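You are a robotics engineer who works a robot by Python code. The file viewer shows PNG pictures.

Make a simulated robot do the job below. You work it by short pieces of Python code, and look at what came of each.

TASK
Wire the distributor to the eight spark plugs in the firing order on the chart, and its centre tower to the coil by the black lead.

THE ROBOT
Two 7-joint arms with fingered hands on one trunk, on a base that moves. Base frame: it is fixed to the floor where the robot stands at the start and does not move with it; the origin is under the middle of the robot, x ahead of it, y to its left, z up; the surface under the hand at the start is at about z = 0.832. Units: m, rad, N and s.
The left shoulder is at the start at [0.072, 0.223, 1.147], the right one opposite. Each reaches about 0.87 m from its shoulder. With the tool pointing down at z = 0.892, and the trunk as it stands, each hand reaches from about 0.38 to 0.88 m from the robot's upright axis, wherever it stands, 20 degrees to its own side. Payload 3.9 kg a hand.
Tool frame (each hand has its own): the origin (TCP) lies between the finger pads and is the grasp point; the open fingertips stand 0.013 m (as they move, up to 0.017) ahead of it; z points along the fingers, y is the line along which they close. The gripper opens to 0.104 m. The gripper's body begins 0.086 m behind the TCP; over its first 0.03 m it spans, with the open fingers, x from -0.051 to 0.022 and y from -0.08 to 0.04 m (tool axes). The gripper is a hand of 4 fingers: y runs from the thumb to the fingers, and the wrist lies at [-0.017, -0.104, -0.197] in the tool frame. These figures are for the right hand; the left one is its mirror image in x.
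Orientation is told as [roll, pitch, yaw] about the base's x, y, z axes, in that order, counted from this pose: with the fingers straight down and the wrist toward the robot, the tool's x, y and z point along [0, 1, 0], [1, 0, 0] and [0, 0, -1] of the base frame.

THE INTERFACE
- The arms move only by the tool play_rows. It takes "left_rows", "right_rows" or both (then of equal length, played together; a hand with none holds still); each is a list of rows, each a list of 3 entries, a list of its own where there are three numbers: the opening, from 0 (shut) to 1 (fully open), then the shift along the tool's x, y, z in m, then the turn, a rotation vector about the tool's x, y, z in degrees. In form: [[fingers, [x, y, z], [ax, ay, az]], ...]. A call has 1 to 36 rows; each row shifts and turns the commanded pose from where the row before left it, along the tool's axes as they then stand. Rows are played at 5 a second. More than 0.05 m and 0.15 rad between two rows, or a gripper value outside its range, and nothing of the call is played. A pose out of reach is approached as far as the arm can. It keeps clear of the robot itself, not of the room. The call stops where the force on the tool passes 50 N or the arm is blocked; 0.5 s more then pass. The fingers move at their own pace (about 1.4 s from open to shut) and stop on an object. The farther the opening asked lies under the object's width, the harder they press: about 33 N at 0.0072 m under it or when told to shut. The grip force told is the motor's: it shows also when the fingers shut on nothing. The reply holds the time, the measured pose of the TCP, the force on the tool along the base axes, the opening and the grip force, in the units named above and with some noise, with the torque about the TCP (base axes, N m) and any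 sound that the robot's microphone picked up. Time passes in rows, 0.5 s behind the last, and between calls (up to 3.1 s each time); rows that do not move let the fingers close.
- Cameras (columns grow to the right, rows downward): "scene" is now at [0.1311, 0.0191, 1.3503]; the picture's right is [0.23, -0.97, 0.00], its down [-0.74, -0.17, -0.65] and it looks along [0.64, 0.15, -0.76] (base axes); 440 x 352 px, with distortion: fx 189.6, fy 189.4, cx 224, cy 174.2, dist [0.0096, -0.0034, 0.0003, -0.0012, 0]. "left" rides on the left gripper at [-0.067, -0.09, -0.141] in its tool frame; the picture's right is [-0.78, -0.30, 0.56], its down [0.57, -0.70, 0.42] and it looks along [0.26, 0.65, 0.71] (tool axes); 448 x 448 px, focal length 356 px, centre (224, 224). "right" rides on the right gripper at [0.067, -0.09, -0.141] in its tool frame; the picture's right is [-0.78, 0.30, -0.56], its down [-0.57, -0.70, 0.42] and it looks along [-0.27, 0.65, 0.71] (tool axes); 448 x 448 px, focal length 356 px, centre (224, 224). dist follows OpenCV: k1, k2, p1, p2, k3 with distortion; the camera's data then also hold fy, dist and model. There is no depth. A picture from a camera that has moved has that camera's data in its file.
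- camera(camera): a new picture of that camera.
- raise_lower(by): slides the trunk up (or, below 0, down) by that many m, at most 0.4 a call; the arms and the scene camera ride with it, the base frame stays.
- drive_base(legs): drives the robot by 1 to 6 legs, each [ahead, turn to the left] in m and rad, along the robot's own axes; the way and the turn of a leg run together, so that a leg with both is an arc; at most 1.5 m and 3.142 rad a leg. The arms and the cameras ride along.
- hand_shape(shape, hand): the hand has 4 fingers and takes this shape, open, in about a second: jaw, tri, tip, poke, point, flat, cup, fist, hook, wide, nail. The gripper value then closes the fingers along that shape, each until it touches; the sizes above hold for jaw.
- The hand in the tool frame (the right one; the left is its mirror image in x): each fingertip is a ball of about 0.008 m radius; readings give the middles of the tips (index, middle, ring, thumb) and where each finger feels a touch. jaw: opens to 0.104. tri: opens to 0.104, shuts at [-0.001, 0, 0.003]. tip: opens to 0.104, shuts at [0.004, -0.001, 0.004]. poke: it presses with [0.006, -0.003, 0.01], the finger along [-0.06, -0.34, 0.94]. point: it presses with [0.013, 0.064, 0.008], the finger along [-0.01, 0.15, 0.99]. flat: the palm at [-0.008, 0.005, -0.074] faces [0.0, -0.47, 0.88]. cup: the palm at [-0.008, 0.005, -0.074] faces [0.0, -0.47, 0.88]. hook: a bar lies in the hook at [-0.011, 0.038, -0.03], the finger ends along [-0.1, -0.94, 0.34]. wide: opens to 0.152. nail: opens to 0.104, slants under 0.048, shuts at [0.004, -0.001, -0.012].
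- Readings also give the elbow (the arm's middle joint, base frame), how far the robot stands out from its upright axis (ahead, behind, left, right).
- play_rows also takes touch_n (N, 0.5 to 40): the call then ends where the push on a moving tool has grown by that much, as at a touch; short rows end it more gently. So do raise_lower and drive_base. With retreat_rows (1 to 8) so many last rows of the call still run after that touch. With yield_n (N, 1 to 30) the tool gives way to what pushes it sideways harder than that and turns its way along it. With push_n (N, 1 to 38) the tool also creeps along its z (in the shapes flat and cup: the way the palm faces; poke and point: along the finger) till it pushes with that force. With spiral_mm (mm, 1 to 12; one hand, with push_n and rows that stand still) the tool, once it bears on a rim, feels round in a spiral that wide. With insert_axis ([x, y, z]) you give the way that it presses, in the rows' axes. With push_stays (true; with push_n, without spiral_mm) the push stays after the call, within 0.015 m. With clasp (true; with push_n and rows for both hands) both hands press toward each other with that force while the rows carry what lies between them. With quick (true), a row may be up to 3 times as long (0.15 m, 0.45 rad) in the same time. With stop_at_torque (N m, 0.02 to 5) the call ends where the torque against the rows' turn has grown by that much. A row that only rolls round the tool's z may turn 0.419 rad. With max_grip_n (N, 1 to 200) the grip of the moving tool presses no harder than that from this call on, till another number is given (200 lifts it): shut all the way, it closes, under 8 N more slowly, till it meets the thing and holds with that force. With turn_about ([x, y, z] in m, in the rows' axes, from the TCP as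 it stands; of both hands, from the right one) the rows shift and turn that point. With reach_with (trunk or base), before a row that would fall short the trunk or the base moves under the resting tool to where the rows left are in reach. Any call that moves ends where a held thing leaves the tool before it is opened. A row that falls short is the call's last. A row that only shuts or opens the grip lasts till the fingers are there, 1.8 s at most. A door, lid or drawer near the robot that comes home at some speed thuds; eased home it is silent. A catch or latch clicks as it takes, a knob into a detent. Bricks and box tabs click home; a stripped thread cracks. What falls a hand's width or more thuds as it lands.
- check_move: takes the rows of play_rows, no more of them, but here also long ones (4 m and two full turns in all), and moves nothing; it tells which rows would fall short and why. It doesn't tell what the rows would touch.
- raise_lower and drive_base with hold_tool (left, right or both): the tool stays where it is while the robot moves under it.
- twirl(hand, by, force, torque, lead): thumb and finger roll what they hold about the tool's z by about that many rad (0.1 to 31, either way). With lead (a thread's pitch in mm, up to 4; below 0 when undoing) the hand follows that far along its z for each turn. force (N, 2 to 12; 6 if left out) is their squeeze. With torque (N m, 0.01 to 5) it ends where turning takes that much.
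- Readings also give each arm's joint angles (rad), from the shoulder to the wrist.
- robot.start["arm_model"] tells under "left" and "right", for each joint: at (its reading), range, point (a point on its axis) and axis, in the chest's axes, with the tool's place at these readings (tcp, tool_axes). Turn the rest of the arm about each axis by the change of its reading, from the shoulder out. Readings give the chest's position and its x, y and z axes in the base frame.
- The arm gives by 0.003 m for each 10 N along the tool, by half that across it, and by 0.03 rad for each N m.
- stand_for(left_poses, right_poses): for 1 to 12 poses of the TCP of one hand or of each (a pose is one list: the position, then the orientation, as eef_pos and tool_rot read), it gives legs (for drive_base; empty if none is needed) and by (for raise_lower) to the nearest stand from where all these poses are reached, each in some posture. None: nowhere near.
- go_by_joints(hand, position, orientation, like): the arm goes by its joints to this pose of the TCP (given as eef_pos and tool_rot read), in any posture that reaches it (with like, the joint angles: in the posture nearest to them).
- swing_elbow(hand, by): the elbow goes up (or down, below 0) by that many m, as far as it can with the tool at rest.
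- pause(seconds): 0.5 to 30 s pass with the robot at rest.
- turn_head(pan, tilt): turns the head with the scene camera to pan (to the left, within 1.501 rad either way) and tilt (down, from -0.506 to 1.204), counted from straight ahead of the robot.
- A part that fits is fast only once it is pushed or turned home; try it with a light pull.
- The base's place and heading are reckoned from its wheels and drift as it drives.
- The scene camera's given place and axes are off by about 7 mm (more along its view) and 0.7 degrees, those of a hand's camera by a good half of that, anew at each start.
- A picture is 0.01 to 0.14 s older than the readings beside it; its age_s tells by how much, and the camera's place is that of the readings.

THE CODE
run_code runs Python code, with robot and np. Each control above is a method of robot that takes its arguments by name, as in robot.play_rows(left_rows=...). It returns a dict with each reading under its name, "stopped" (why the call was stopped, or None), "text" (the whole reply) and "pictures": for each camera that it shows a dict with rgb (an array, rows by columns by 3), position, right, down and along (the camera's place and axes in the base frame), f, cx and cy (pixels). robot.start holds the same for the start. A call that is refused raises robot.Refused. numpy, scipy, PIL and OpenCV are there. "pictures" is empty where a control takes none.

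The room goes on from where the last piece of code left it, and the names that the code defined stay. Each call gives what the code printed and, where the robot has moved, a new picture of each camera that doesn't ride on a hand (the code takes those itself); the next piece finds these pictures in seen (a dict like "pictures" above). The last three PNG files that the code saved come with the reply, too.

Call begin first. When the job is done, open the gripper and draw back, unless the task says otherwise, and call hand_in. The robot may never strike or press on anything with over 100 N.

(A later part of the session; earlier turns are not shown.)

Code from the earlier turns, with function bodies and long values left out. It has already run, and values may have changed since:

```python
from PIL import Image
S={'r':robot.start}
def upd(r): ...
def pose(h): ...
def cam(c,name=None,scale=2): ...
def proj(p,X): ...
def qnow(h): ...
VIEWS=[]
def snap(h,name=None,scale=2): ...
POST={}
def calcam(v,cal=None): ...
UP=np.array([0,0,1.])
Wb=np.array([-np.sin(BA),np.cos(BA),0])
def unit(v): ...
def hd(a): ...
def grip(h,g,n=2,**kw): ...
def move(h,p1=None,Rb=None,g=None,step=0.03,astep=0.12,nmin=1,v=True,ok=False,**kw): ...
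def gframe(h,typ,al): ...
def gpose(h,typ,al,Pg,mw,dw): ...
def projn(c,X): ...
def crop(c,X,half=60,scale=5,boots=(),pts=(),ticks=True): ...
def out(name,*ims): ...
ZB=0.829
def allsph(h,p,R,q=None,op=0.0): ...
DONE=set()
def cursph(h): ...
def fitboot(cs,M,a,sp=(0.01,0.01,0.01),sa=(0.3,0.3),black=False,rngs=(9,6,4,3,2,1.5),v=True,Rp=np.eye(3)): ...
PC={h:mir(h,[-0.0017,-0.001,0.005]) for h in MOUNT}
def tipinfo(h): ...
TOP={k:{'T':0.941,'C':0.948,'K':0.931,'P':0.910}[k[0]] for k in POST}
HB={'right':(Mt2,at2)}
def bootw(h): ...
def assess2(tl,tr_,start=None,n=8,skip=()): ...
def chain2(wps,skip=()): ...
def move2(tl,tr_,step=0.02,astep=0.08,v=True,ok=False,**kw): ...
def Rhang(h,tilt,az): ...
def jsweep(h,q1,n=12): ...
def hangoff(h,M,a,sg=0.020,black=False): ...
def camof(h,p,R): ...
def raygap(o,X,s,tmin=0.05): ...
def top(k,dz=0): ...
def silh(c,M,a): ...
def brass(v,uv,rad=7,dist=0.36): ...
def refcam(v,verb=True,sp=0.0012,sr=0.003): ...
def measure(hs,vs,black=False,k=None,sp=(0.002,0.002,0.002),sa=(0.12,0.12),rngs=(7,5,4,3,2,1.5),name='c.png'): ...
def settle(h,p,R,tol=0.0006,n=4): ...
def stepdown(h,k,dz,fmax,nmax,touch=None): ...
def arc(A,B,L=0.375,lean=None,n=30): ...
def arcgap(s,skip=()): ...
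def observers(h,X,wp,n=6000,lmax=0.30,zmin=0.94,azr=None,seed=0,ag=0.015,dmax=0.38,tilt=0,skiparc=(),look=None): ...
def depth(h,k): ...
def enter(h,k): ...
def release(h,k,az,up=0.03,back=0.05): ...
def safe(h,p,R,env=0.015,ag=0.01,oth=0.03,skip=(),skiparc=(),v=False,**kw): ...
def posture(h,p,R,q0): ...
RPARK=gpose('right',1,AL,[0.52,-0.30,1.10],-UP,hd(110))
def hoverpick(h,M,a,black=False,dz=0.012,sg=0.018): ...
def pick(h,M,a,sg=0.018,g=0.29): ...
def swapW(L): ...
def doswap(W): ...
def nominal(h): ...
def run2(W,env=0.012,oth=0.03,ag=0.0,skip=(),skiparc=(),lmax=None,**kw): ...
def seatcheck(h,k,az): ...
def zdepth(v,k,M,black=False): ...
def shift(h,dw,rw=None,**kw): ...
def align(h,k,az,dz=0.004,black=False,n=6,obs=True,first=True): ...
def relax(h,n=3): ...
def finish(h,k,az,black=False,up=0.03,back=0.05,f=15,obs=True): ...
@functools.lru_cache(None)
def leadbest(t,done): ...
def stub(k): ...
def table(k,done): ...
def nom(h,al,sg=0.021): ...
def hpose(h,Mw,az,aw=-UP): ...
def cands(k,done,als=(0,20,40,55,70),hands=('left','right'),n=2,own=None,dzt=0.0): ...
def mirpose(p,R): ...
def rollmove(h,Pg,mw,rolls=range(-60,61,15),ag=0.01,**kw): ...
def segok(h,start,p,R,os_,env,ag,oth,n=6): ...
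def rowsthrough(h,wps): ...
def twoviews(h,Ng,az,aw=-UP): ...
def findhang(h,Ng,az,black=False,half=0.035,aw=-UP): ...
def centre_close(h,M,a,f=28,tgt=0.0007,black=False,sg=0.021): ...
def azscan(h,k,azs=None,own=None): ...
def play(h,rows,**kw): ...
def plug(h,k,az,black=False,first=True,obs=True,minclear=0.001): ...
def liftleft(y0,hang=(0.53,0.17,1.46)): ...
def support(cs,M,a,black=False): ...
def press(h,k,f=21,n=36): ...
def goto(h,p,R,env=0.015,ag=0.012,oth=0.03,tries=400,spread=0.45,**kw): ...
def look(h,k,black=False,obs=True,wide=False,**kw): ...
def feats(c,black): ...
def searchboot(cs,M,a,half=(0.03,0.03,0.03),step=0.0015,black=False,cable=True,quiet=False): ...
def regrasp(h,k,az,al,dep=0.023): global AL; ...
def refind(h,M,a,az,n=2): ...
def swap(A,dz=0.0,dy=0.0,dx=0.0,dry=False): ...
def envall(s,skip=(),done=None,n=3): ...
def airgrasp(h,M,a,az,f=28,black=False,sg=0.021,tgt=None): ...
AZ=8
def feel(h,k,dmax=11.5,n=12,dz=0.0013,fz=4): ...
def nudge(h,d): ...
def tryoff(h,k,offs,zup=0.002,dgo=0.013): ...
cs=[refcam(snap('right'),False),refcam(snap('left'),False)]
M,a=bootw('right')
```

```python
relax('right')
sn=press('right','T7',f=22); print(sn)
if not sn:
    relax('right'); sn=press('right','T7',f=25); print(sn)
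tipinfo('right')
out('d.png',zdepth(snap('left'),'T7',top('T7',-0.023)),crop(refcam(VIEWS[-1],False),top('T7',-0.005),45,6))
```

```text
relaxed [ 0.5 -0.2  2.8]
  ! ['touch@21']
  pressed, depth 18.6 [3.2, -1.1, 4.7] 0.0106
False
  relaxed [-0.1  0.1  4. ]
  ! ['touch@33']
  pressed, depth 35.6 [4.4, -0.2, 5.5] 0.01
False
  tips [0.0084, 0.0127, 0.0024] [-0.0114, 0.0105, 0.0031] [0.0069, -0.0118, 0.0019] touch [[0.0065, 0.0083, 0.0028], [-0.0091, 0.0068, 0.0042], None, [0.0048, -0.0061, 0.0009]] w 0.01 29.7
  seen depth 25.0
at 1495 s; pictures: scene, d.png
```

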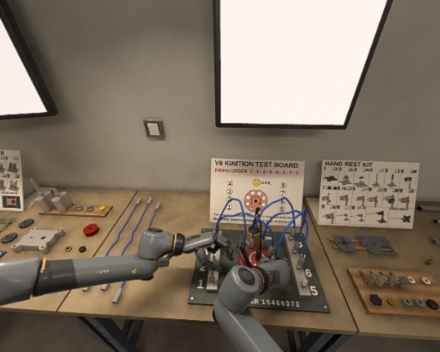

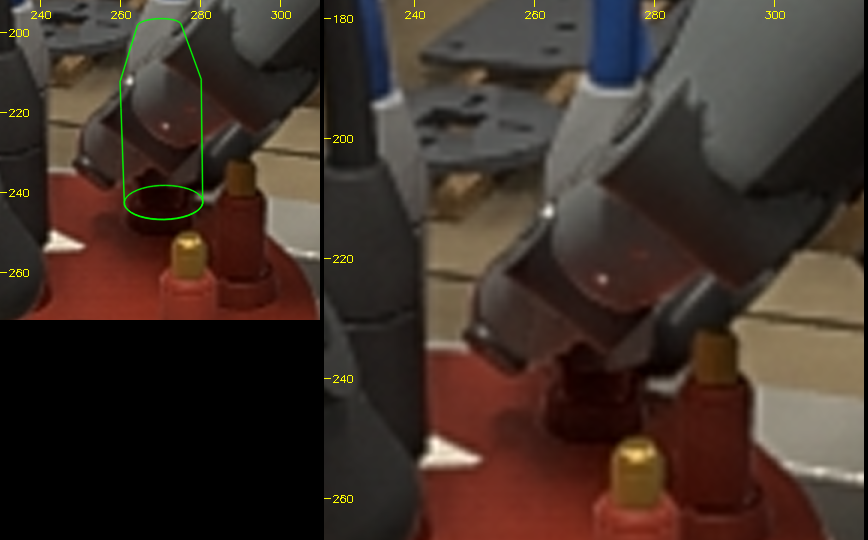

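```python
nudge('right',[-0.0015,0,0.003])
grip('right',0.19,3,max_grip_n=200); tipinfo('right'); HB.pop('right')
p,R=pose('right'); r=move('right',p+UP*0.014,R,step=0.003,touch_n=6)
grip('right',0.27,2); tipinfo('right')
p,R=pose('right'); r=move('right',p+UP*0.008-hd(AZ)*0.03,R,step=0.004,touch_n=5)
upd(robot.pause(seconds=0.6)); cs=[refcam(snap('right'),False),refcam(snap('left'),False)]
M1,a1=fitboot(cs,top('T7',-0.018),-UP,sp=(0.001,0.001,0.004),sa=(0.1,0.1),rngs=(6,4,3,2,1.5)); print((M1-top('T7'))*1000,np.degrees(a1[:2]),support(cs,M1,a1))
out('d.png',*[crop(c,M1+UP*0.015,45,6,[(M1,a1)]) for c in cs])
```

```text
tips [0.008, 0.0171, 0.0039] [-0.0099, 0.0168, 0.004] [0.0012, -0.018, 0.0027] touch None w 0.0208 0.1
R p [0.5182, -0.0724, 0.9444] rot [0.727, -0.063, -1.434] F [-0.5, 0.0, -0.7] w 0.0209 0.1 q [0.13, 0.09, -0.87, 1.69, -0.83, -1.72, 2.44] 
  tips [0.0087, 0.0225, 0.0043] [-0.0116, 0.0223, 0.0039] [0.0004, -0.0223, 0.0032] touch None w 0.0286 0.0
R p [0.4881, -0.0784, 0.9536] rot [0.727, -0.063, -1.436] F [-1.1, -0.4, 0.3] w 0.0295 0.0 q [0.06, 0.11, -0.9, 1.79, -0.88, -1.75, 2.42] 
fit M [ 0.5213 -0.0703  0.9247] a [ 0.0362  0.0186 -0.9992] n [48, 25] rms 0.70 sd [0.0002 0.0002 0.0002 0.0047 0.0046]
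[  0.5418   3.7528 -16.2586] [2.0717 1.0654] 54.23099268222231
at 1503 s; pictures: scene, d.png
```

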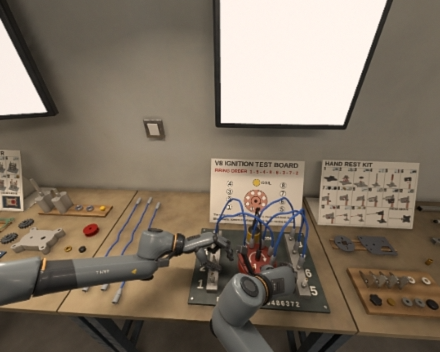

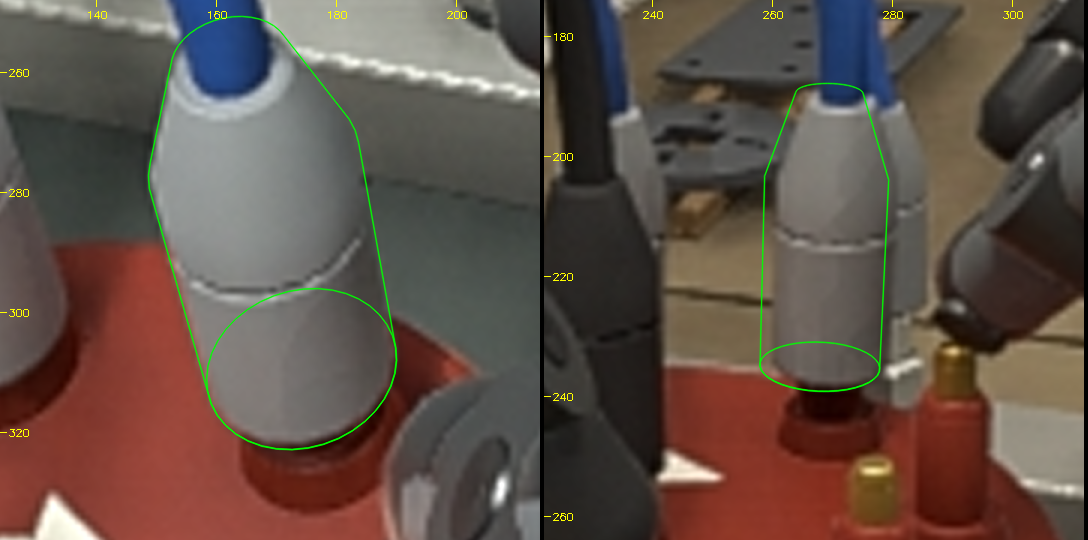

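```python
c=refcam(VIEWS[-2],True); c0=calcam(VIEWS[-2])
for cc in (c,c0):
    M2,a2=fitboot([cc],top('T7',-0.0175),-UP,sp=(0.005,0.005,0.0003),sa=(0.06,0.06),rngs=(8,6,4,3,2,1.5)); print((M2-top('T7'))*1000,np.degrees(a2[:2]))
ims=[]
for cc in (c,c0):
    ims.append(crop(cc,POST['C'],120,2,[],[POST[k] for k in POST]))
out('e.png',*ims)
```

```text
  no posts seen
fit M [ 0.5218 -0.0708  0.9234] a [ 0.0265  0.0253 -0.9993] n [48] rms 0.47 sd [0.0002 0.0002 0.0003 0.0048 0.0047]
[  1.0853   3.2201 -17.5611] [1.5165 1.45  ]
fit M [ 0.5218 -0.0708  0.9234] a [ 0.0265  0.0253 -0.9993] n [48] rms 0.47 sd [0.0002 0.0002 0.0003 0.0048 0.0047]
[  1.0853   3.2201 -17.5611] [1.5165 1.45  ]
at 1503 s; pictures: e.png
```

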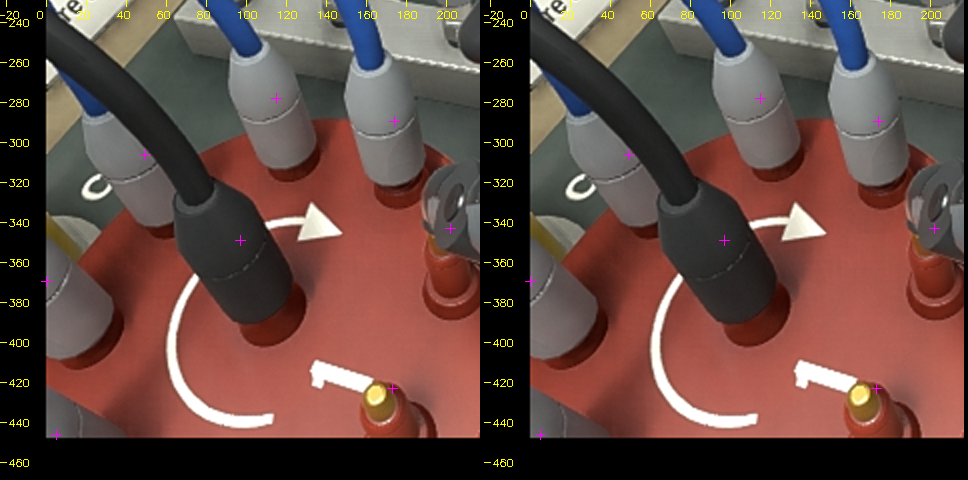

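```python
for v in VIEWS[-40:]:
    c=calcam(v); t=[]
    for k,X in POST.items():
        if k in DONE or (X-c['position'])@c['along']<0.05: continue
        uv=brass(v,proj(c,X)-0.5,14,np.linalg.norm(X-c['position']))
        if uv is not None:
            t.append('%s %s'%(k,((uv-projn(c,X[None])[0])*np.linalg.norm(X-c['position'])/0.356).round(1)))
    print(v['id'],v['hand'][0],'look %.0f'%np.degrees(np.arctan2(c['along'][1],c['along'][0])),t)
print({k:S['r'][k] for k in S['r'] if 'base' in k or 'chest' in k})
```

```text
281 l look 51 ['T7 [0.2 0.2]']
282 r look 57 ['T1 [2.  2.7]', 'T7 [2.5 1.5]', 'T8 [2.3 1.7]', 'P5 [1.5 1. ]', 'P1 [ 2.8 -0.1]']
283 l look 51 ['T7 [0.4 1.7]']
284 r look 57 ['T7 [2.5 1.4]', 'T8 [2.6 1.7]', 'P5 [1.5 0.9]', 'P1 [ 2.8 -0.2]']
285 l look 51 ['T7 [0.5 1.2]']
286 r look 57 ['T7 [2.5 1.7]', 'P5 [1.5 0.9]', 'P1 [ 2.7 -0.3]']
287 r look 57 ['T7 [2.5 1.4]', 'P5 [1.5 0.8]', 'P1 [ 2.7 -0.2]']
288 r look 57 ['T1 [2.7 1.8]', 'T7 [2.5 1.9]', 'P5 [1.5 0.9]', 'P1 [ 2.7 -0.4]']
289 r look -42 ['T1 [-0.9  0.5]', 'T2 [-1.3  0.7]', 'T7 [-0.6  0.2]']
290 l look -56 ['T1 [0.7 1. ]', 'T7 [0.4 1. ]', 'P2 [2.2 0.8]']
291 r look -44 ['T1 [-1.8  0.7]', 'T2 [-2.6  0.9]']
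292 r look -44 ['T1 [-1.9  0.7]', 'T2 [-2.3  0.9]']
293 r look -44 ['T1 [-3.1  0.6]', 'T2 [-3.6  0.6]']
294 r look -44 ['T1 [-1.2  2.4]', 'T2 [-1.5  2.6]']
295 r look -44 ['T1 [-2.5  0.6]', 'T2 [-2.9  0.6]']
296 r look -44 ['T1 [-1.3  0.9]', 'T2 [-1.6  1.1]']
297 r look -44 ['T1 [-1.3  0.8]', 'T2 [-1.6  0.9]']
298 r look -44 ['T1 [-1.2  0.4]', 'T2 [-1.7  0.7]']
299 l look -56 ['T1 [1.  1.2]', 'T7 [0.4 0.8]', 'T8 [0.9 1. ]', 'P2 [2.2 0.9]']
300 r look -56 ['T8 [0.2 1.7]']
301 l look -56 ['T1 [0.6 1. ]', 'T7 [0.3 1.3]', 'T8 [0.7 0.7]', 'P2 [2.1 1. ]']
302 r look -58 ['T8 [-1.3  1.1]']
303 l look -56 ['T1 [0.8 1. ]', 'T7 [0.4 1.9]', 'T8 [0.8 0.9]', 'P2 [2.2 1. ]']
304 r look -58 ['T8 [-1.5  0.9]']
305 l look -56 ['T1 [0.8 1.1]', 'T7 [0.5 1.7]', 'T8 [0.8 0.8]', 'P2 [2.1 0.9]']
306 r look -58 ['T8 [-0.1  1.3]']
307 l look -56 ['T1 [0.8 1.1]', 'T7 [0.5 1.9]', 'T8 [0.9 0.7]', 'P2 [2.2 0.9]']
308 r look -61 ['T8 [-0.6  0.4]']
309 l look -56 ['T1 [0.9 1.1]', 'T8 [0.9 1. ]', 'P2 [2.1 1. ]']
310 r look -61 ['T8 [-0.8  0.2]']
311 l look -56 ['T1 [0.8 1.1]', 'T8 [1.1 0.6]', 'P2 [2.2 0.9]']
312 r look -61 ['T8 [-2.2  0.6]']
313 l look -56 ['T1 [1. 0.]', 'T8 [ 1.1 -0. ]', 'P2 [2.1 0.2]']
314 r look -61 ['T8 [-1.9  0.3]']
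315 l look -56 ['T1 [0.9 0.2]', 'T8 [ 1.1 -0.2]', 'P2 [2.2 0.1]']
316 r look -61 ['T8 [-0.9  1.9]']
317 l look -56 ['T1 [1.  0.2]', 'T8 [1.1 0.1]', 'P2 [2.2 0.1]']
318 l look -56 ['T1 [ 1.4 -0.1]', 'T8 [ 1.7 -0.2]', 'P2 [2.4 0. ]']
319 r look -61 ['T1 [-3.1  3.1]']
320 l look -56 ['T1 [1. 0.]', 'T8 [ 1.1 -0.3]', 'P2 [2.2 0. ]']
{'chest position': [-0.0002, 0.0002, 1.2924], 'chest axes': [[1.0, -0.0001, 0.0001], [0.0001, 1.0, 0.0], [-0.0001, 0.0, 1.0]]}
at 1503 s; pictures: none, as the robot has not moved
```

```python
AL=57; AZ=10
m,d=gframe('right',1,AL); pg,Rg=gpose('right',1,AL,M2+UP*0.021,-UP,hd(AZ))
print(envall(allsph('right',pg-(M2-top('T7',-0.0175)),Rg,None,0.005),('T7',)))
p,R=pose('right'); move('right',p+UP*0.008,R,v=False)
move('right',pg-Rg@d*0.025+UP*0.004,Rg,step=0.005,astep=0.06,v=False,g=0.28)
move('right',pg,Rg,step=0.004,v=False,touch_n=5); upd(robot.pause(seconds=0.6))
centre_close('right',M2,-UP,28,tgt=0.0004,sg=0.021); AL=50
r=upd(robot.pause(seconds=0.6)); print(r['right_force'])
out('d.png',crop(refcam(snap('left'),False),top('T7',-0.005),45,6))
```

```text
C:13(10) T8:13(11) T6:18(0)
  err d -1.6 m 1.2 y 2.5
  err d -0.5 m 1.0 y 0.7
  tips [0.0078, 0.0122, 0.004] [-0.0107, 0.0119, 0.0043] [0.0006, -0.0139, 0.002] touch [[0.0059, 0.0076, 0.0028], [-0.0073, 0.0076, 0.0089], None, [-0.0005, -0.0091, 0.0025]] w 0.0099 19.6
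  inhand M [-0.015  -0.0005  0.0214] a [-0.6104  0.008   0.7921] alpha 52.4 s 0.0211 off [-0.0004  0.0004 -0.0003]
[0.8, -0.9, 1.1]
at 1511 s; pictures: scene, c.png, d.png
```

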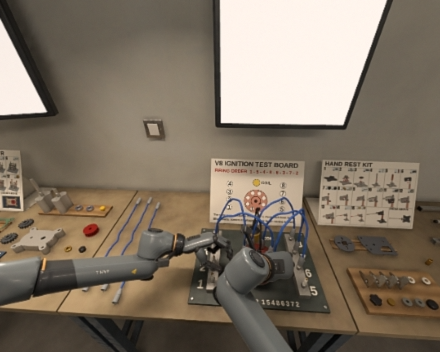

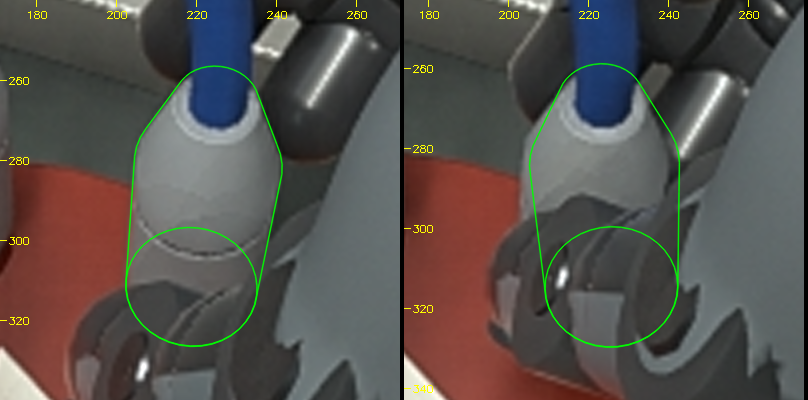

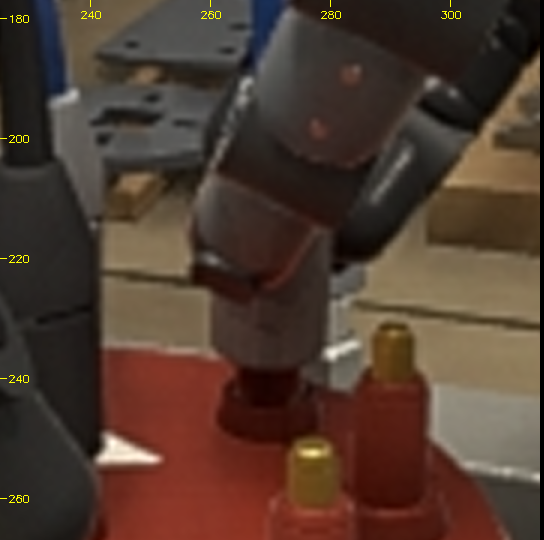

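```python
grip('right',0.0,3,max_grip_n=30); tipinfo('right')
p,R=pose('right'); d0=depth('right','T7'); print(d0)
dv=-UP*0.001+hd(AZ)*0.00015
try:
    r=play('right',[[0.0,(R.T@dv).tolist(),[0,0,0]]]*24,touch_n=23,yield_n=2)
except robot.Refused as e:
    print('refused',e); r=play('right',[[0.0,(R.T@dv).tolist(),[0,0,0]]]*24,touch_n=23)
print(depth('right','T7'),r['right_force'],'snap' in r['text']); tipinfo('right')
out('d.png',crop(refcam(snap('left'),False),top('T7',-0.005),45,6))
```

```text
tips [0.0076, 0.0129, 0.0037] [-0.0107, 0.0119, 0.0043] [0.0006, -0.0139, 0.002] touch [[0.0056, 0.0084, 0.0027], [-0.0082, 0.0074, 0.0089], None, [-0.0004, -0.008, 0.0038]] w 0.0088 21.3
16.722050457855573
  ! ['heard: snap', 'touch@22']
23.737859350877912 [-3.1, 0.7, 3.4] True
  tips [0.0076, 0.0129, 0.0037] [-0.0107, 0.0119, 0.0043] [-0.0016, -0.0135, 0.0026] touch [[0.0059, 0.0083, 0.0033], [-0.0071, 0.0091, 0.009], None, [-0.0003, -0.0069, 0.0017]] w 0.0085 30.2
at 1517 s; pictures: scene, d.png
```

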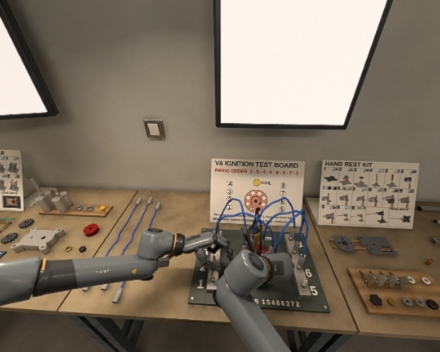

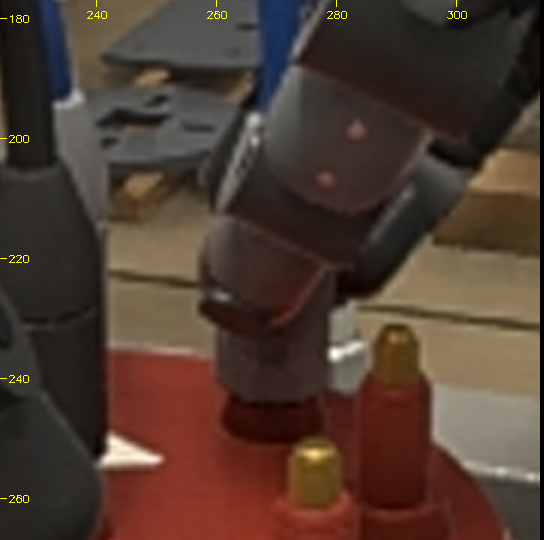

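```python
def press(h,k,f=22,n=36):
    grip(h,0.0,2,max_grip_n=30); p,R=pose(h); r=play(h,[[0.0,(R.T@(-UP*0.001)).tolist(),[0,0,0]]]*n,touch_n=f,yield_n=2)
    print('  pressed, depth %.1f'%depth(h,k),r[h+'_force'],r[h+'_grip_width']); return 'snap' in r['text']
finish('right','T7',AZ,up=0.018,back=0.04); print(DONE)
```

```text
relaxed [1.6 0.7 4.6]
  ! ['touch@11']
  pressed, depth 23.9 [-0.3, -0.9, 3.0] 0.0085
  relaxed [-3.2  0.6  1.9]
  tips [0.0091, 0.0224, 0.0043] [-0.0109, 0.0205, 0.004] [0.0008, -0.0219, 0.0027] touch None w 0.0289 0.1
R p [0.4797, -0.0792, 0.9823] rot [0.607, -0.011, -1.395] F [1.0, -0.5, -0.6] w 0.0289 0.0 q [0.06, 0.07, -0.85, 1.92, -0.81, -1.84, 2.21] 
  seen depth 22.5
{'P7', 'C', 'T3', 'P4', 'P8', 'K', 'P3', 'T4', 'T6', 'T7', 'P6', 'T5'}
at 1533 s; pictures: scene, d.png
```

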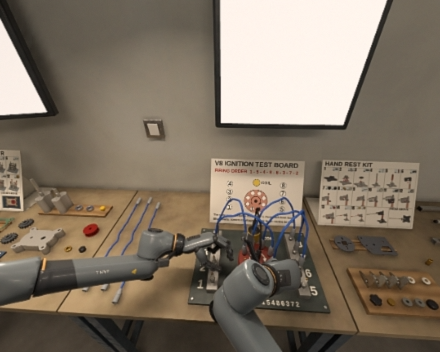

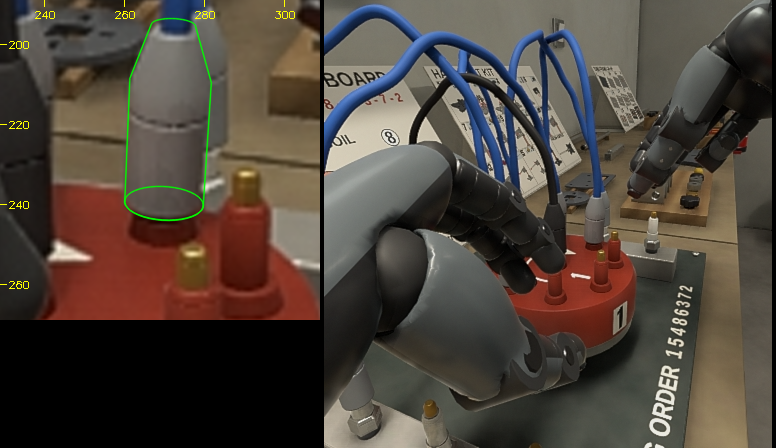

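```python
p,R=pose('right'); safe('right',p+[-0.01,-0.05,0.03],R,env=0.008,ag=0.004,step=0.015)
goto('right',*RPARK)
p,R=pose('left'); safe('left',p+[0,0.08,0.05],R,env=0.008,ag=0.004,step=0.015)
goto('left',*gpose('left',1,AL,[0.52,0.30,1.08],-UP,hd(-100)))
base=['T4','C','T5','T3','T6','T7']
print('T2 next'); cands('T2',base,als=(50,62),n=2); cands('P5',base,als=(62,),n=2,hands=('right',))
print('T8 after T2'); cands('T8',base+['T2'],als=(50,62),n=2); cands('P2',base+['T2'],als=(62,),n=2)
print('T1 last'); cands('T1',base+['T2','T8'],als=(20,40,55,65),n=2)
print('T1 after T2'); cands('T1',base+['T2'],als=(50,62),n=2)
print('T8 last'); cands('T8',base+['T2','T1'],als=(20,40,55,65),n=2); cands('P2',base+['T2','T1'],als=(62,),n=2,hands=('left',))
sc=cam('scene'); Image.fromarray(sc['rgb'][150:330,60:340]).resize((1120,720),Image.LANCZOS).save('e.png')
```

```text
T2 next
  T2 l [50] 10:b10 a18 o0 m0.1 | [50] 0:b7 a20 o0 m0.2 | [62] 10:b12 a8 o0 m0.0 | [62] 0:b9 a20 o0 m0.1
  T2 r [50] 20:b4 a10 o0 m0.3 | [50] 30:b2 a5 o0 m0.5 | [62] 10:b4 a10 o0 m0.2 | [62] 20:b2 a6 o0 m0.1
  P5 r [62] 60:b22 a27 o0 m0.4 | [62] 50:b25 a31 o0 m0.4
T8 after T2
  T8 l [50] -40:b2 a4 o0 m0.5 | [50] -50:b0 a-1 o0 m0.5 | [62] -40:b4 a3 o0 m0.4 | [62] -50:b3 a-1 o0 m0.5
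  T8 r [50] 0:b4 a12 o0 m0.2 | [50] 10:b3 a9 o0 m0.3 | [62] -10:b5 a14 o0 m0.1 | [62] 0:b4 a11 o0 m0.2
  P2 l [62] -20:b21 a34 o0 m0.4 | [62] -30:b26 a32 o0 m0.5
  P2 r [62] 50:b25 a28 o0 m0.5 | [62] 40:b24 a33 o0 m0.4
T1 last
  T1 l [20] -20:b2 a7 o0 m0.1 | [20] -30:b0 a4 o0 m0.1 | [40] -10:b2 a6 o0 m0.2 | [40] -20:b0 a4 o0 m0.3 | [55] -10:b0 a4 o0 m0.2 | [55] -100:b-1 a-3 o0 m0.4 | [65] -100:b-1 a-7 o0 m0.4 | [65] -90:b-2 a-8 o0 m0.4
  T1 r [40] -20:b2 a6 o0 m0.0 | [40] -10:b0 a4 o0 m0.1 | [55] 70:b0 a-3 o0 m0.4 | [55] 80:b-2 a0 o0 m0.4 | [65] 70:b0 a-5 o0 m0.4 | [65] 60:b-2 a-9 o0 m0.4
T1 after T2
  T1 l [50] 10:b4 a9 o0 m0.0 | [50] 0:b2 a7 o0 m0.1 | [62] -100:b0 a-6 o0 m0.4 | [62] 0:b1 a6 o0 m0.1
  T1 r [50] 0:b7 a13 o0 m0.2 | [50] 10:b3 a15 o0 m0.3 | [62] 0:b6 a13 o0 m0.1 | [62] 60:b3 a6 o0 m0.4
T8 last
  T8 l [40] -50:b-2 a-2 o0 m0.5 | [40] 10:b-2 a0 o0 m0.0 | [55] -50:b0 a-9 o0 m0.6 | [55] -60:b-2 a-11 o0 m0.6 | [65] -50:b0 a-13 o0 m0.4 | [65] -60:b-2 a-21 o0 m0.5
  T8 r [20] 30:b2 a8 o0 m0.1 | [20] 40:b0 a6 o0 m0.3 | [40] 20:b1 a8 o0 m0.5 | [40] 30:b0 a6 o0 m0.6 | [55] 20:b0 a5 o0 m0.3 | [55] 30:b-1 a3 o0 m0.4 | [65] 20:b0 a-8 o0 m0.1 | [65] 110:b0 a-18 o0 m0.4
  P2 l [62] -80:b11 a12 o0 m0.4 | [62] -90:b8 a9 o0 m0.5
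at 1541 s; pictures: scene, e.png
```

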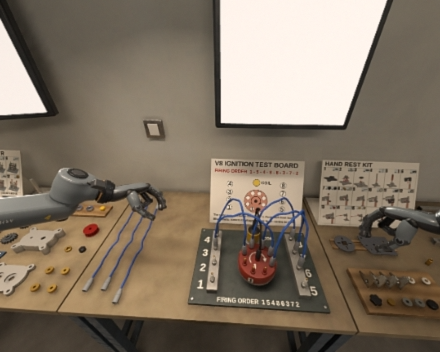

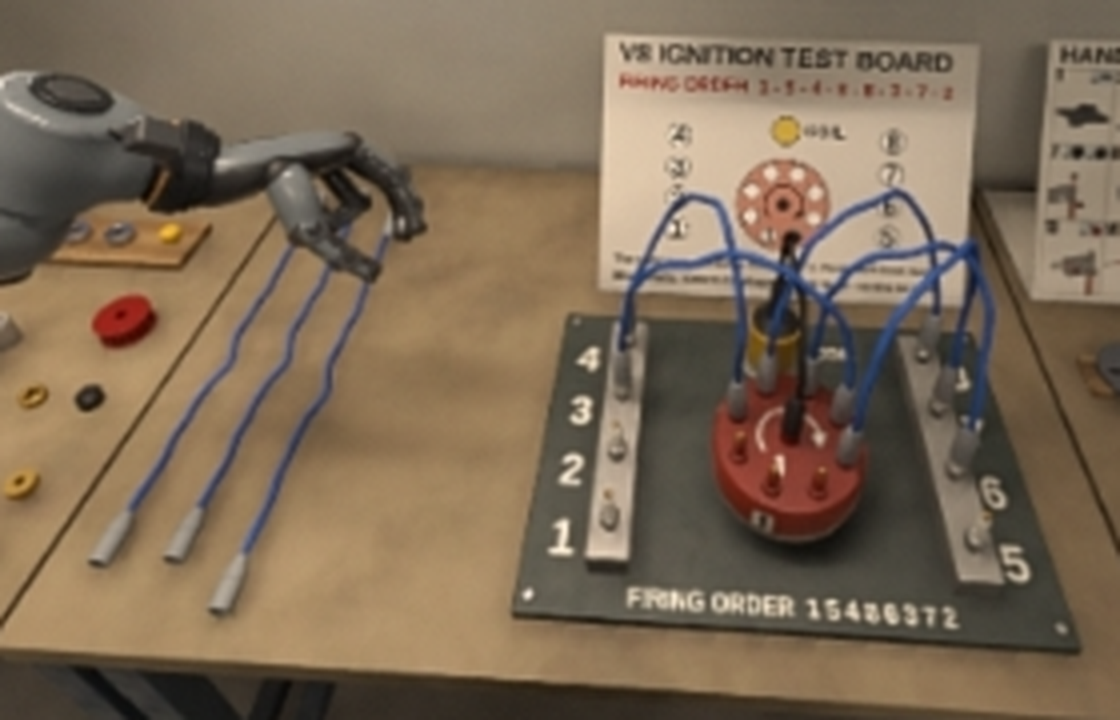

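```python
M,a=hoverpick('left',np.array([0.343,0.405,ZB]),hd(188)); print(M,a)
```

```text
L p [0.3599, 0.4056, 0.9942] rot [0.003, -0.004, -1.431] F [0.4, 0.3, 0.6] w 0.0305 0.0 q [-0.49, 1.25, 0.39, 2.04, 1.93, -1.4, -1.29] 
  search [0.001 0.004 0.   ] 2.6
fit M [0.3439 0.4087 0.8289] a [-0.9867 -0.1624 -0.0006] n [44] rms 0.52 sd [0.0002 0.0002 0.0003 0.009  0.005 ]
[0.3439 0.4087 0.8289] [-0.9867 -0.1624 -0.0006]
at 1548 s; pictures: scene, c.png
```

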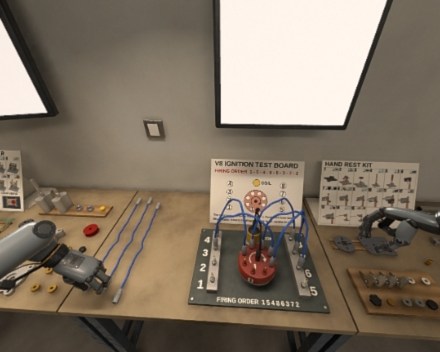

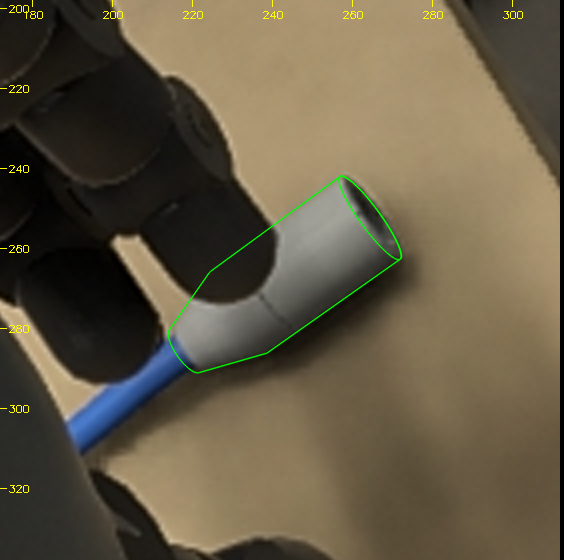

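```python
pick('left',M-Wb*0.001,a,g=0.28)
Image.open('c.png').save('e.png')
t=S['r']['left_touch']; assert t and t[0] and t[1] and t[3]
Ng=liftleft(0.41,hang=(0.515,0.21,1.505)); print(Ng)
M,a,cs=findhang('right',Ng,85); print(M,a,support(cs,M,a))
```

```text
settle left 0 [ 0.0001 -0.0003  0.0008]
  ! ['touch@13']
  touch at [-0.001   0.0007 -0.0015]
  tips [-0.0079, 0.0126, 0.0035] [0.0105, 0.0127, 0.0043] [0.0014, -0.0166, 0.0032] touch [[-0.0088, 0.0091, 0.0073], [0.0106, 0.0079, 0.0036], None, [0.0009, -0.0095, 0.0036]] w 0.0112 14.8
  tips [-0.0082, 0.0115, 0.0043] [0.0105, 0.0127, 0.0043] [-0.0005, -0.014, 0.0017] touch [[-0.0084, 0.0078, 0.0058], [0.0107, 0.0087, 0.0037], None, [-0.0006, -0.0089, 0.0057]] w 0.0097 25.9
  roll 60 [ 0.5  1.   0.1  0.8  2.4 -1.9 -0.6]
  roll 15 [ 0.4  1.2  0.2  1.3  2.4 -1.2  0.5]
  roll 0 [ 0.6  1.4  0.2  1.7  2.4 -1.   1. ]
  roll 0 [ 0.5  1.4  0.3  1.9  2.4 -0.8  1.1]
  tips [-0.0082, 0.0115, 0.0043] [0.0108, 0.0116, 0.0031] [0.0009, -0.0134, 0.0027] touch [[-0.0085, 0.0065, 0.0056], [0.0109, 0.0069, 0.0039], None, [0.0015, -0.009, 0.0055]] w 0.0083 26.1
[0.5132 0.2094 1.0848]
  search [-0.001  0.005 -0.005] 2.88
fit M [0.5136 0.2151 1.059 ] a [-0.0133 -0.0232 -0.9996] n [49, 50] rms 0.37 sd [0.0001 0.0001 0.0002 0.0043 0.0046]
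[0.5136 0.2151 1.059 ] [-0.0133 -0.0232 -0.9996] 91.79083088004916
at 1586 s; pictures: scene, e.png, c.png
```

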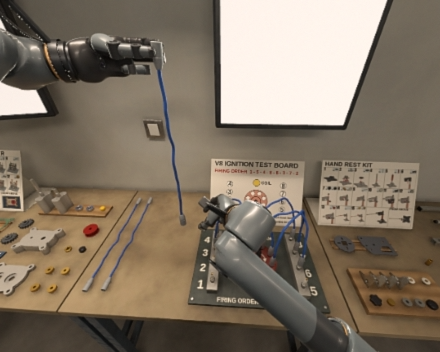

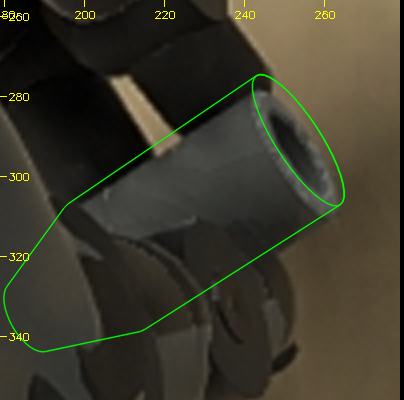

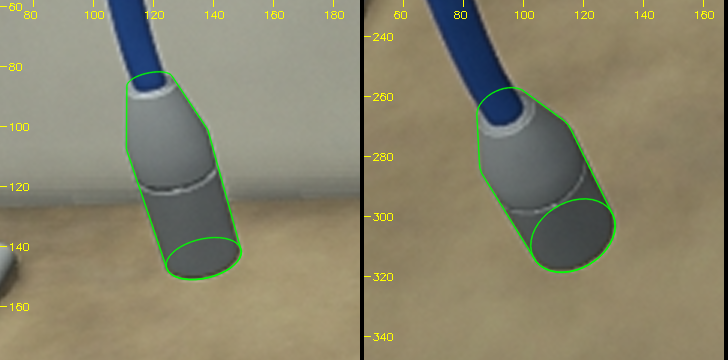

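```python
print(qnow('right').round(2), arcgap(cursph('right')))
airgrasp('right',M,a,85,sg=0.0195)
swap('left',dz=0.04,dy=0.035,dry=True)
```

```text
[ 0.54  0.21 -0.85  2.05  0.12 -1.36  1.52] 0.038
  err d -0.8 m -0.6 y -2.3
  err d -1.4 m -1.0 y -0.4
  err d -1.2 m 0.9 y -2.6
  err d -0.2 m -0.4 y 0.9
  tips [0.0078, 0.012, 0.0042] [-0.0104, 0.0139, 0.004] [-0.0007, -0.0122, 0.0018] touch [[0.0048, 0.0091, 0.0018], [-0.0101, 0.009, 0.0037], None, [-0.0011, -0.0068, 0.0012]] w 0.0103 19.6
  inhand M [-0.0174 -0.0012  0.0199] a [-0.6471  0.0638  0.7597] alpha 49.6 s 0.0215 off [-0.0018 -0.0016 -0.0014]
   {'l': (0.0, 0.57, (0.279, 'monitor'), [0.5, 0.9, 0.5, 1.9, 2.0, -1.3, 1.2]), 'r': (0.0, 0.58, (0.141, 'P3'), [1.0, 0.2, -1.0, 1.9, 0.4, -1.4, 1.8]), 'oth': 0.146, 'len': 0.363}
   {'l': (0.0, 0.4, (0.244, 'table'), [0.5, 0.6, 0.7, 1.6, 2.1, -1.6, 0.0]), 'r': (0.0, 0.43, (0.219, 'T7'), [2.0, 0.5, -1.4, 1.6, 1.2, -1.6, 0.9]), 'oth': 0.112, 'len': 0.223}
   {'l': (0.0, 0.07, (0.254, 'monitor'), [0.9, 1.4, -0.4, 1.6, 2.2, -1.9, -1.1]), 'r': (0.0, 0.49, (0.257, 'monitor'), [2.2, 0.5, -1.5, 1.7, 0.8, -1.3, 0.4]), 'oth': 0.09, 'len': 0.241}
   {'l': (0.0, 0.26, (0.189, 'P3'), [0.1, 1.1, 0.1, 2.1, 2.1, -1.4, -2.0]), 'r': (0.0, 0.68, (0.248, 'monitor'), [2.0, 0.6, -1.5, 1.8, 0.2, -1.2, 0.1]), 'oth': 0.098, 'len': 0.344}
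at 1598 s; pictures: scene, c.png
```

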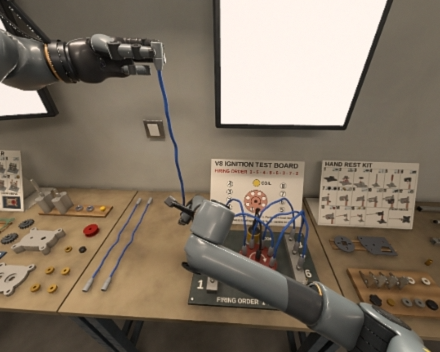

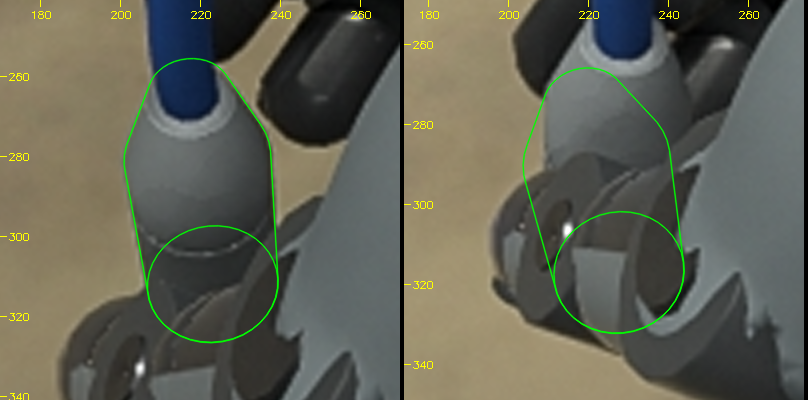

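```python
def refit(h,show='c.png'):
    v=snap(h); cs=[calcam(v)]; p,R=pose(h); o=[]
    for al in range(38,80,6):
        m,d=gframe(h,1,al)
        for ay in (-0.22,-0.12,-0.02):
            for s_ in (0.018,0.021):
                a0=unit(m+[0,ay,0]); M,a=fitboot(cs,p+R@(PC[h]+a0*s_),R@a0,sp=(0.001,0.001,0.001),sa=(0.06,0.06),Rp=R,v=False,rngs=(4,3,2,1.5)); o.append((support(cs,M,a),M,a))
    sc,M,a=max(o,key=lambda t:t[0]); HB[h]=(R.T@(M-p),R.T@a); Mt,at=HB[h]; s=(Mt-PC[h])@at
    print('  refit',h,'alpha %.0f ay %.2f s %.4f'%(np.degrees(np.arctan2(at[2],abs(at[0]))),at[1],s),'off',Mt-at*s-PC[h],'sup %.0f'%sc)
    if show: out(show,crop(cs[0],M-a*0.02,50,4,[(M,a)]))
grip('right',0.0,3,max_grip_n=28); tipinfo('right'); refit('right')
```

```text
tips [0.0078, 0.012, 0.0042] [-0.0104, 0.0139, 0.004] [-0.0007, -0.0122, 0.0018] touch [[0.0056, 0.0091, 0.0024], [-0.0095, 0.0091, 0.0047], None, [-0.0011, -0.0077, 0.0016]] w 0.0103 19.4
  refit right alpha 61 ay -0.29 s 0.0202 off [0.0001 0.001  0.0004] sup 23
at 1599 s; pictures: scene, c.png
```

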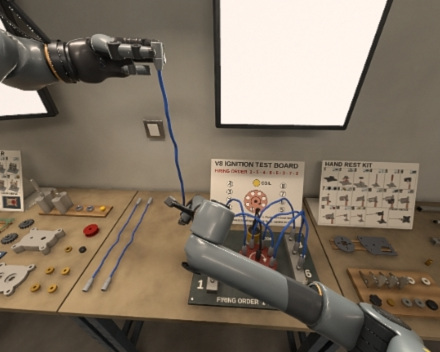

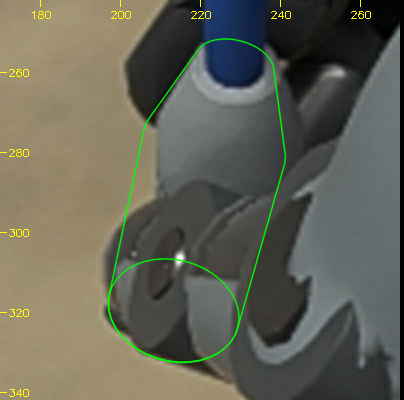

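```python
grip('right',0.32,3,max_grip_n=200); HB.pop('right'); upd(robot.pause(seconds=4))
M=np.array([0.5136,0.2151,1.059]); a=unit(np.array([-0.0133,-0.0232,-0.9996]))
centre_close('right',M,a,28,tgt=0.0007,sg=0.0195)
```

```text
err d -1.8 m -0.7 y 2.1
  err d 0.1 m 0.2 y 1.5
  tips [0.0085, 0.0123, 0.004] [-0.0113, 0.0116, 0.0032] [-0.0006, -0.0136, 0.0024] touch [[0.006, 0.0085, 0.0028], [-0.008, 0.0068, 0.009], None, [-0.0002, -0.0094, 0.0031]] w 0.0068 27.7
  inhand M [-0.012   0.0006  0.0197] a [-0.6013 -0.0467  0.7977] alpha 53.0 s 0.0178 off [0.0004 0.0024 0.0005]
at 1609 s; pictures: scene, c.png
```

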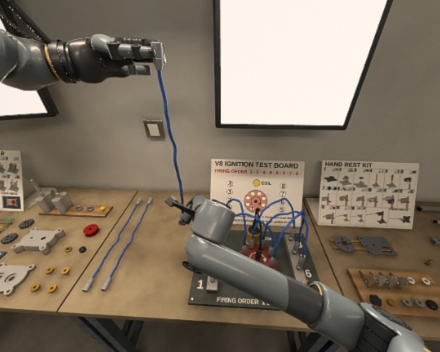

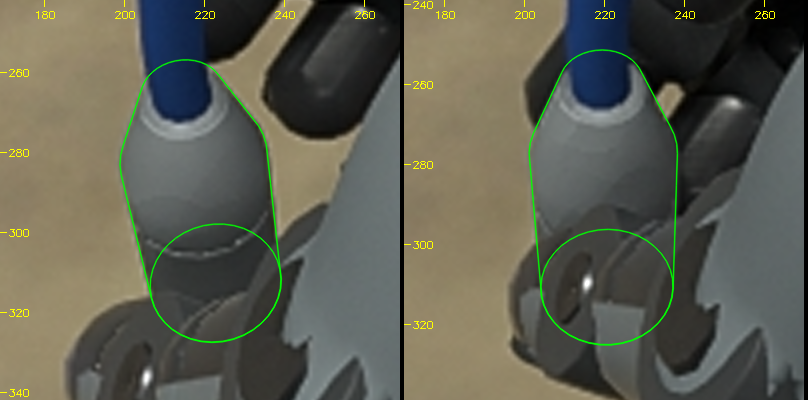

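```python
swap('left',dz=0.04,dy=0.035)
move('left',[0.52,0.40,1.16],pose('left')[1],v=False)
posture('left',*gpose('left',1,AL,[0.53,0.42,1.14],-UP,hd(-100)),[0.16,1.28,0.2,1.78,1.76,-1.35,0.02])
Ng=pose('right')[0]+[-0.075,0.035,-0.395]
M,a,cs=findhang('left',Ng,-90); sc=support(cs,M,a); print(M,a,sc); tipinfo('right')
if sc<72: M,a=refind('left',M,a,-90,n=1); print(M,a)
```

```text
! ['heard: thud', 'stopped in row 21 (left hand): the held thing left the tool; the commanded pose is now the measured one']
L p [0.4993, 0.3181, 1.2478] rot [-0.023, -0.061, -1.8] F [-0.5, 0.3, -0.5] w 0.0002 18.0 q [0.88, 1.32, -0.29, 1.58, 2.25, -1.9, -1.07] stopped in row 21 (left hand): the held thing left the tool; the commanded pose is now the measured one
R p [0.5874, 0.1455, 1.4133] rot [-1.276, -0.012, 1.018] F [0.2, -0.7, -0.5] w 0.0058 27.9 q [1.86, 0.41, -1.23, 1.68, 0.54, -1.56, 0.16] stopped in row 21 (left hand): the held thing left the tool; the commanded pose is now the measured one
Traceback (most recent call last):
  File "code197", line 1, in <module>
    swap('left',dz=0.04,dy=0.035)
    ~~~~^^^^^^^^^^^^^^^^^^^^^^^^^
  File "code131", line 17, in swap
    run2(W,lmax=0.385)
    ~~~~^^^^^^^^^^^^^^
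  File "code84", line 12, in run2
    for w in W: move2(*w,v=False,**kw)
                ~~~~~^^^^^^^^^^^^^^^^^
  File "code46", line 29, in move2
    raise Halt(str(ex))
Halt: ['heard: thud', 'stopped in row 21 (left hand): the held thing left the tool; the commanded pose is now the measured one']
at 1619 s; pictures: scene
```

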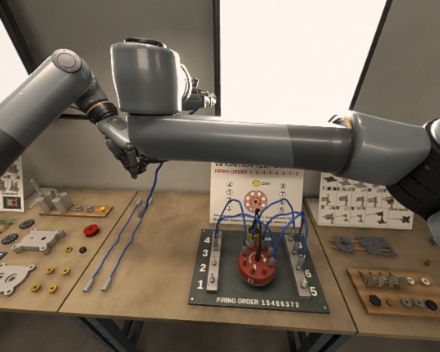

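```python
HB.pop('left',None); upd(robot.pause(seconds=2)); tipinfo('right')
sc=cam('scene'); Image.fromarray(sc['rgb'][60:320,40:340]).resize((1050,910),Image.LANCZOS).save('e.png')
out('d.png',snap('left')['rgb'],snap('right')['rgb'])
```

```text
tips [0.0081, 0.013, 0.0048] [-0.0111, 0.0098, 0.0045] [-0.0016, -0.013, 0.0018] touch [[0.0071, 0.0077, 0.003], [-0.0078, 0.0063, 0.0104], None, [-0.0004, -0.0075, 0.0036]] w 0.0053 28.0
at 1627 s; pictures: scene, e.png, d.png
```

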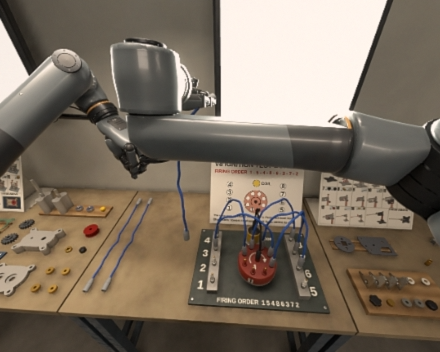

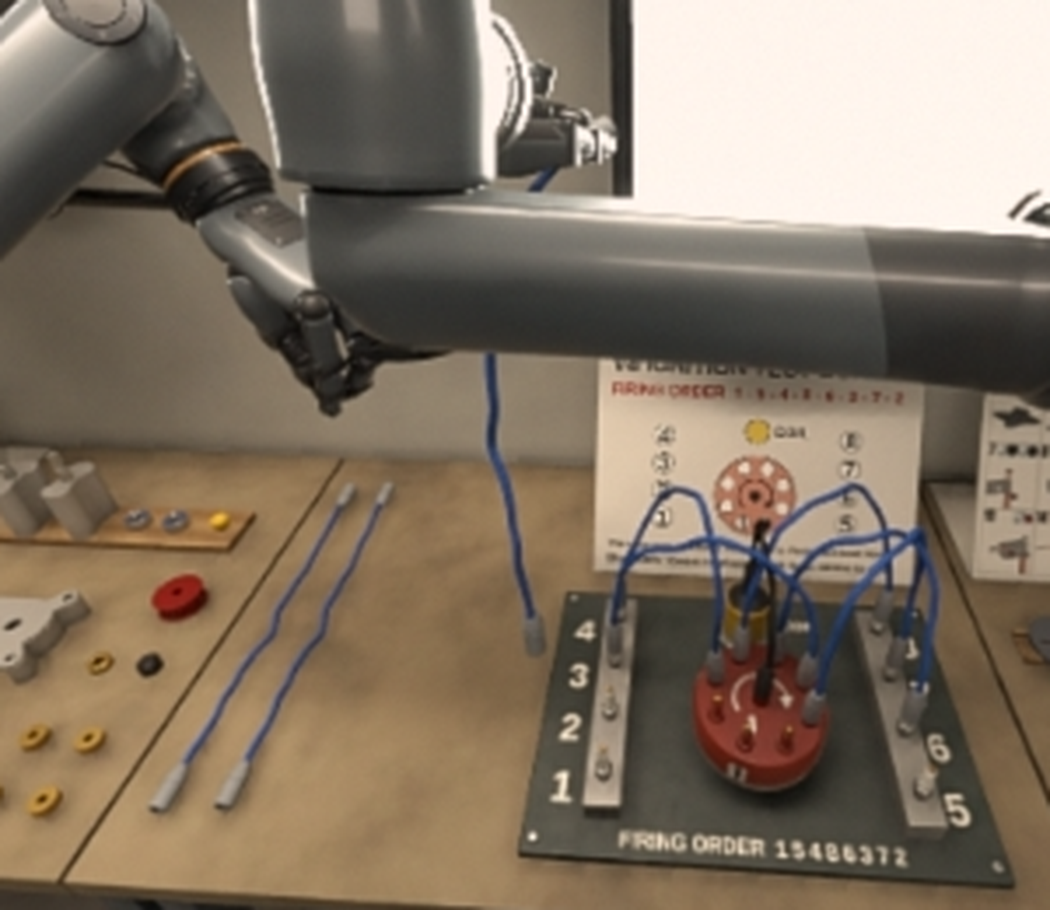

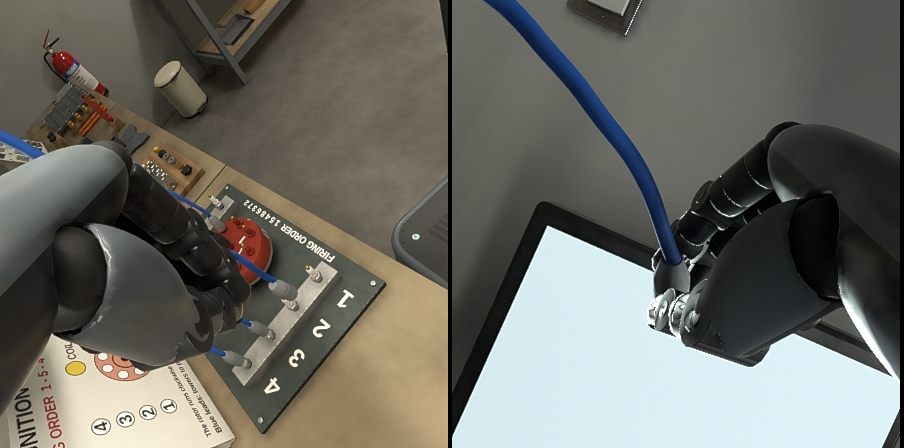

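```python
grip('left',0.5,2,max_grip_n=200)
p,R=pose('left'); safe('left',p+[0.01,0.06,-0.03],R,step=0.02)
safe('right',np.array([0.60,0.165,1.48]),Rhang('right',100,165),step=0.008,astep=0.04)
posture('left',*gpose('left',1,AL,[0.53,0.42,1.14],-UP,hd(-100)),[0.16,1.28,0.2,1.78,1.76,-1.35,0.02])
upd(robot.pause(seconds=3))
Ng=pose('right')[0]+[-0.075,0.035,-0.395]
M,a,cs=findhang('left',Ng,-90); sc=support(cs,M,a); print(M,a,sc); tipinfo('right')
if sc<72: M,a=refind('left',M,a,-90,n=2); print(M,a)
```

```text
L p [0.5317, 0.4216, 1.1451] rot [-0.699, -0.004, -0.174] F [-0.1, -0.7, -0.1] w 0.0498 0.1 q [0.12, 1.18, 0.3, 1.63, 1.87, -1.37, 0.12] 
  search [ 0.005 -0.005 -0.009] 2.28
fit M [0.5226 0.1964 1.0573] a [-0.1796  0.0416 -0.9829] n [50, 32] rms 0.73 sd [0.0002 0.0002 0.0002 0.01   0.0105]
[0.5226 0.1964 1.0573] [-0.1796  0.0416 -0.9829] 57.98509290426847
  tips [0.0084, 0.0132, 0.0049] [-0.0111, 0.0098, 0.0045] [-0.0006, -0.0125, 0.0021] touch [[0.0069, 0.0088, 0.0036], [-0.0081, 0.0057, 0.0097], None, [0.0003, -0.0075, 0.0026]] w 0.0049 28.2
fit M [0.5197 0.1987 1.0602] a [-0.1337 -0.0002 -0.991 ] n [50, 45] rms 0.49 sd [0.0001 0.0001 0.0002 0.0045 0.0047]
  support 82
[0.5197 0.1987 1.0602] [-0.1337 -0.0002 -0.991 ]
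at 1659 s; pictures: scene, c.png, d.png
```

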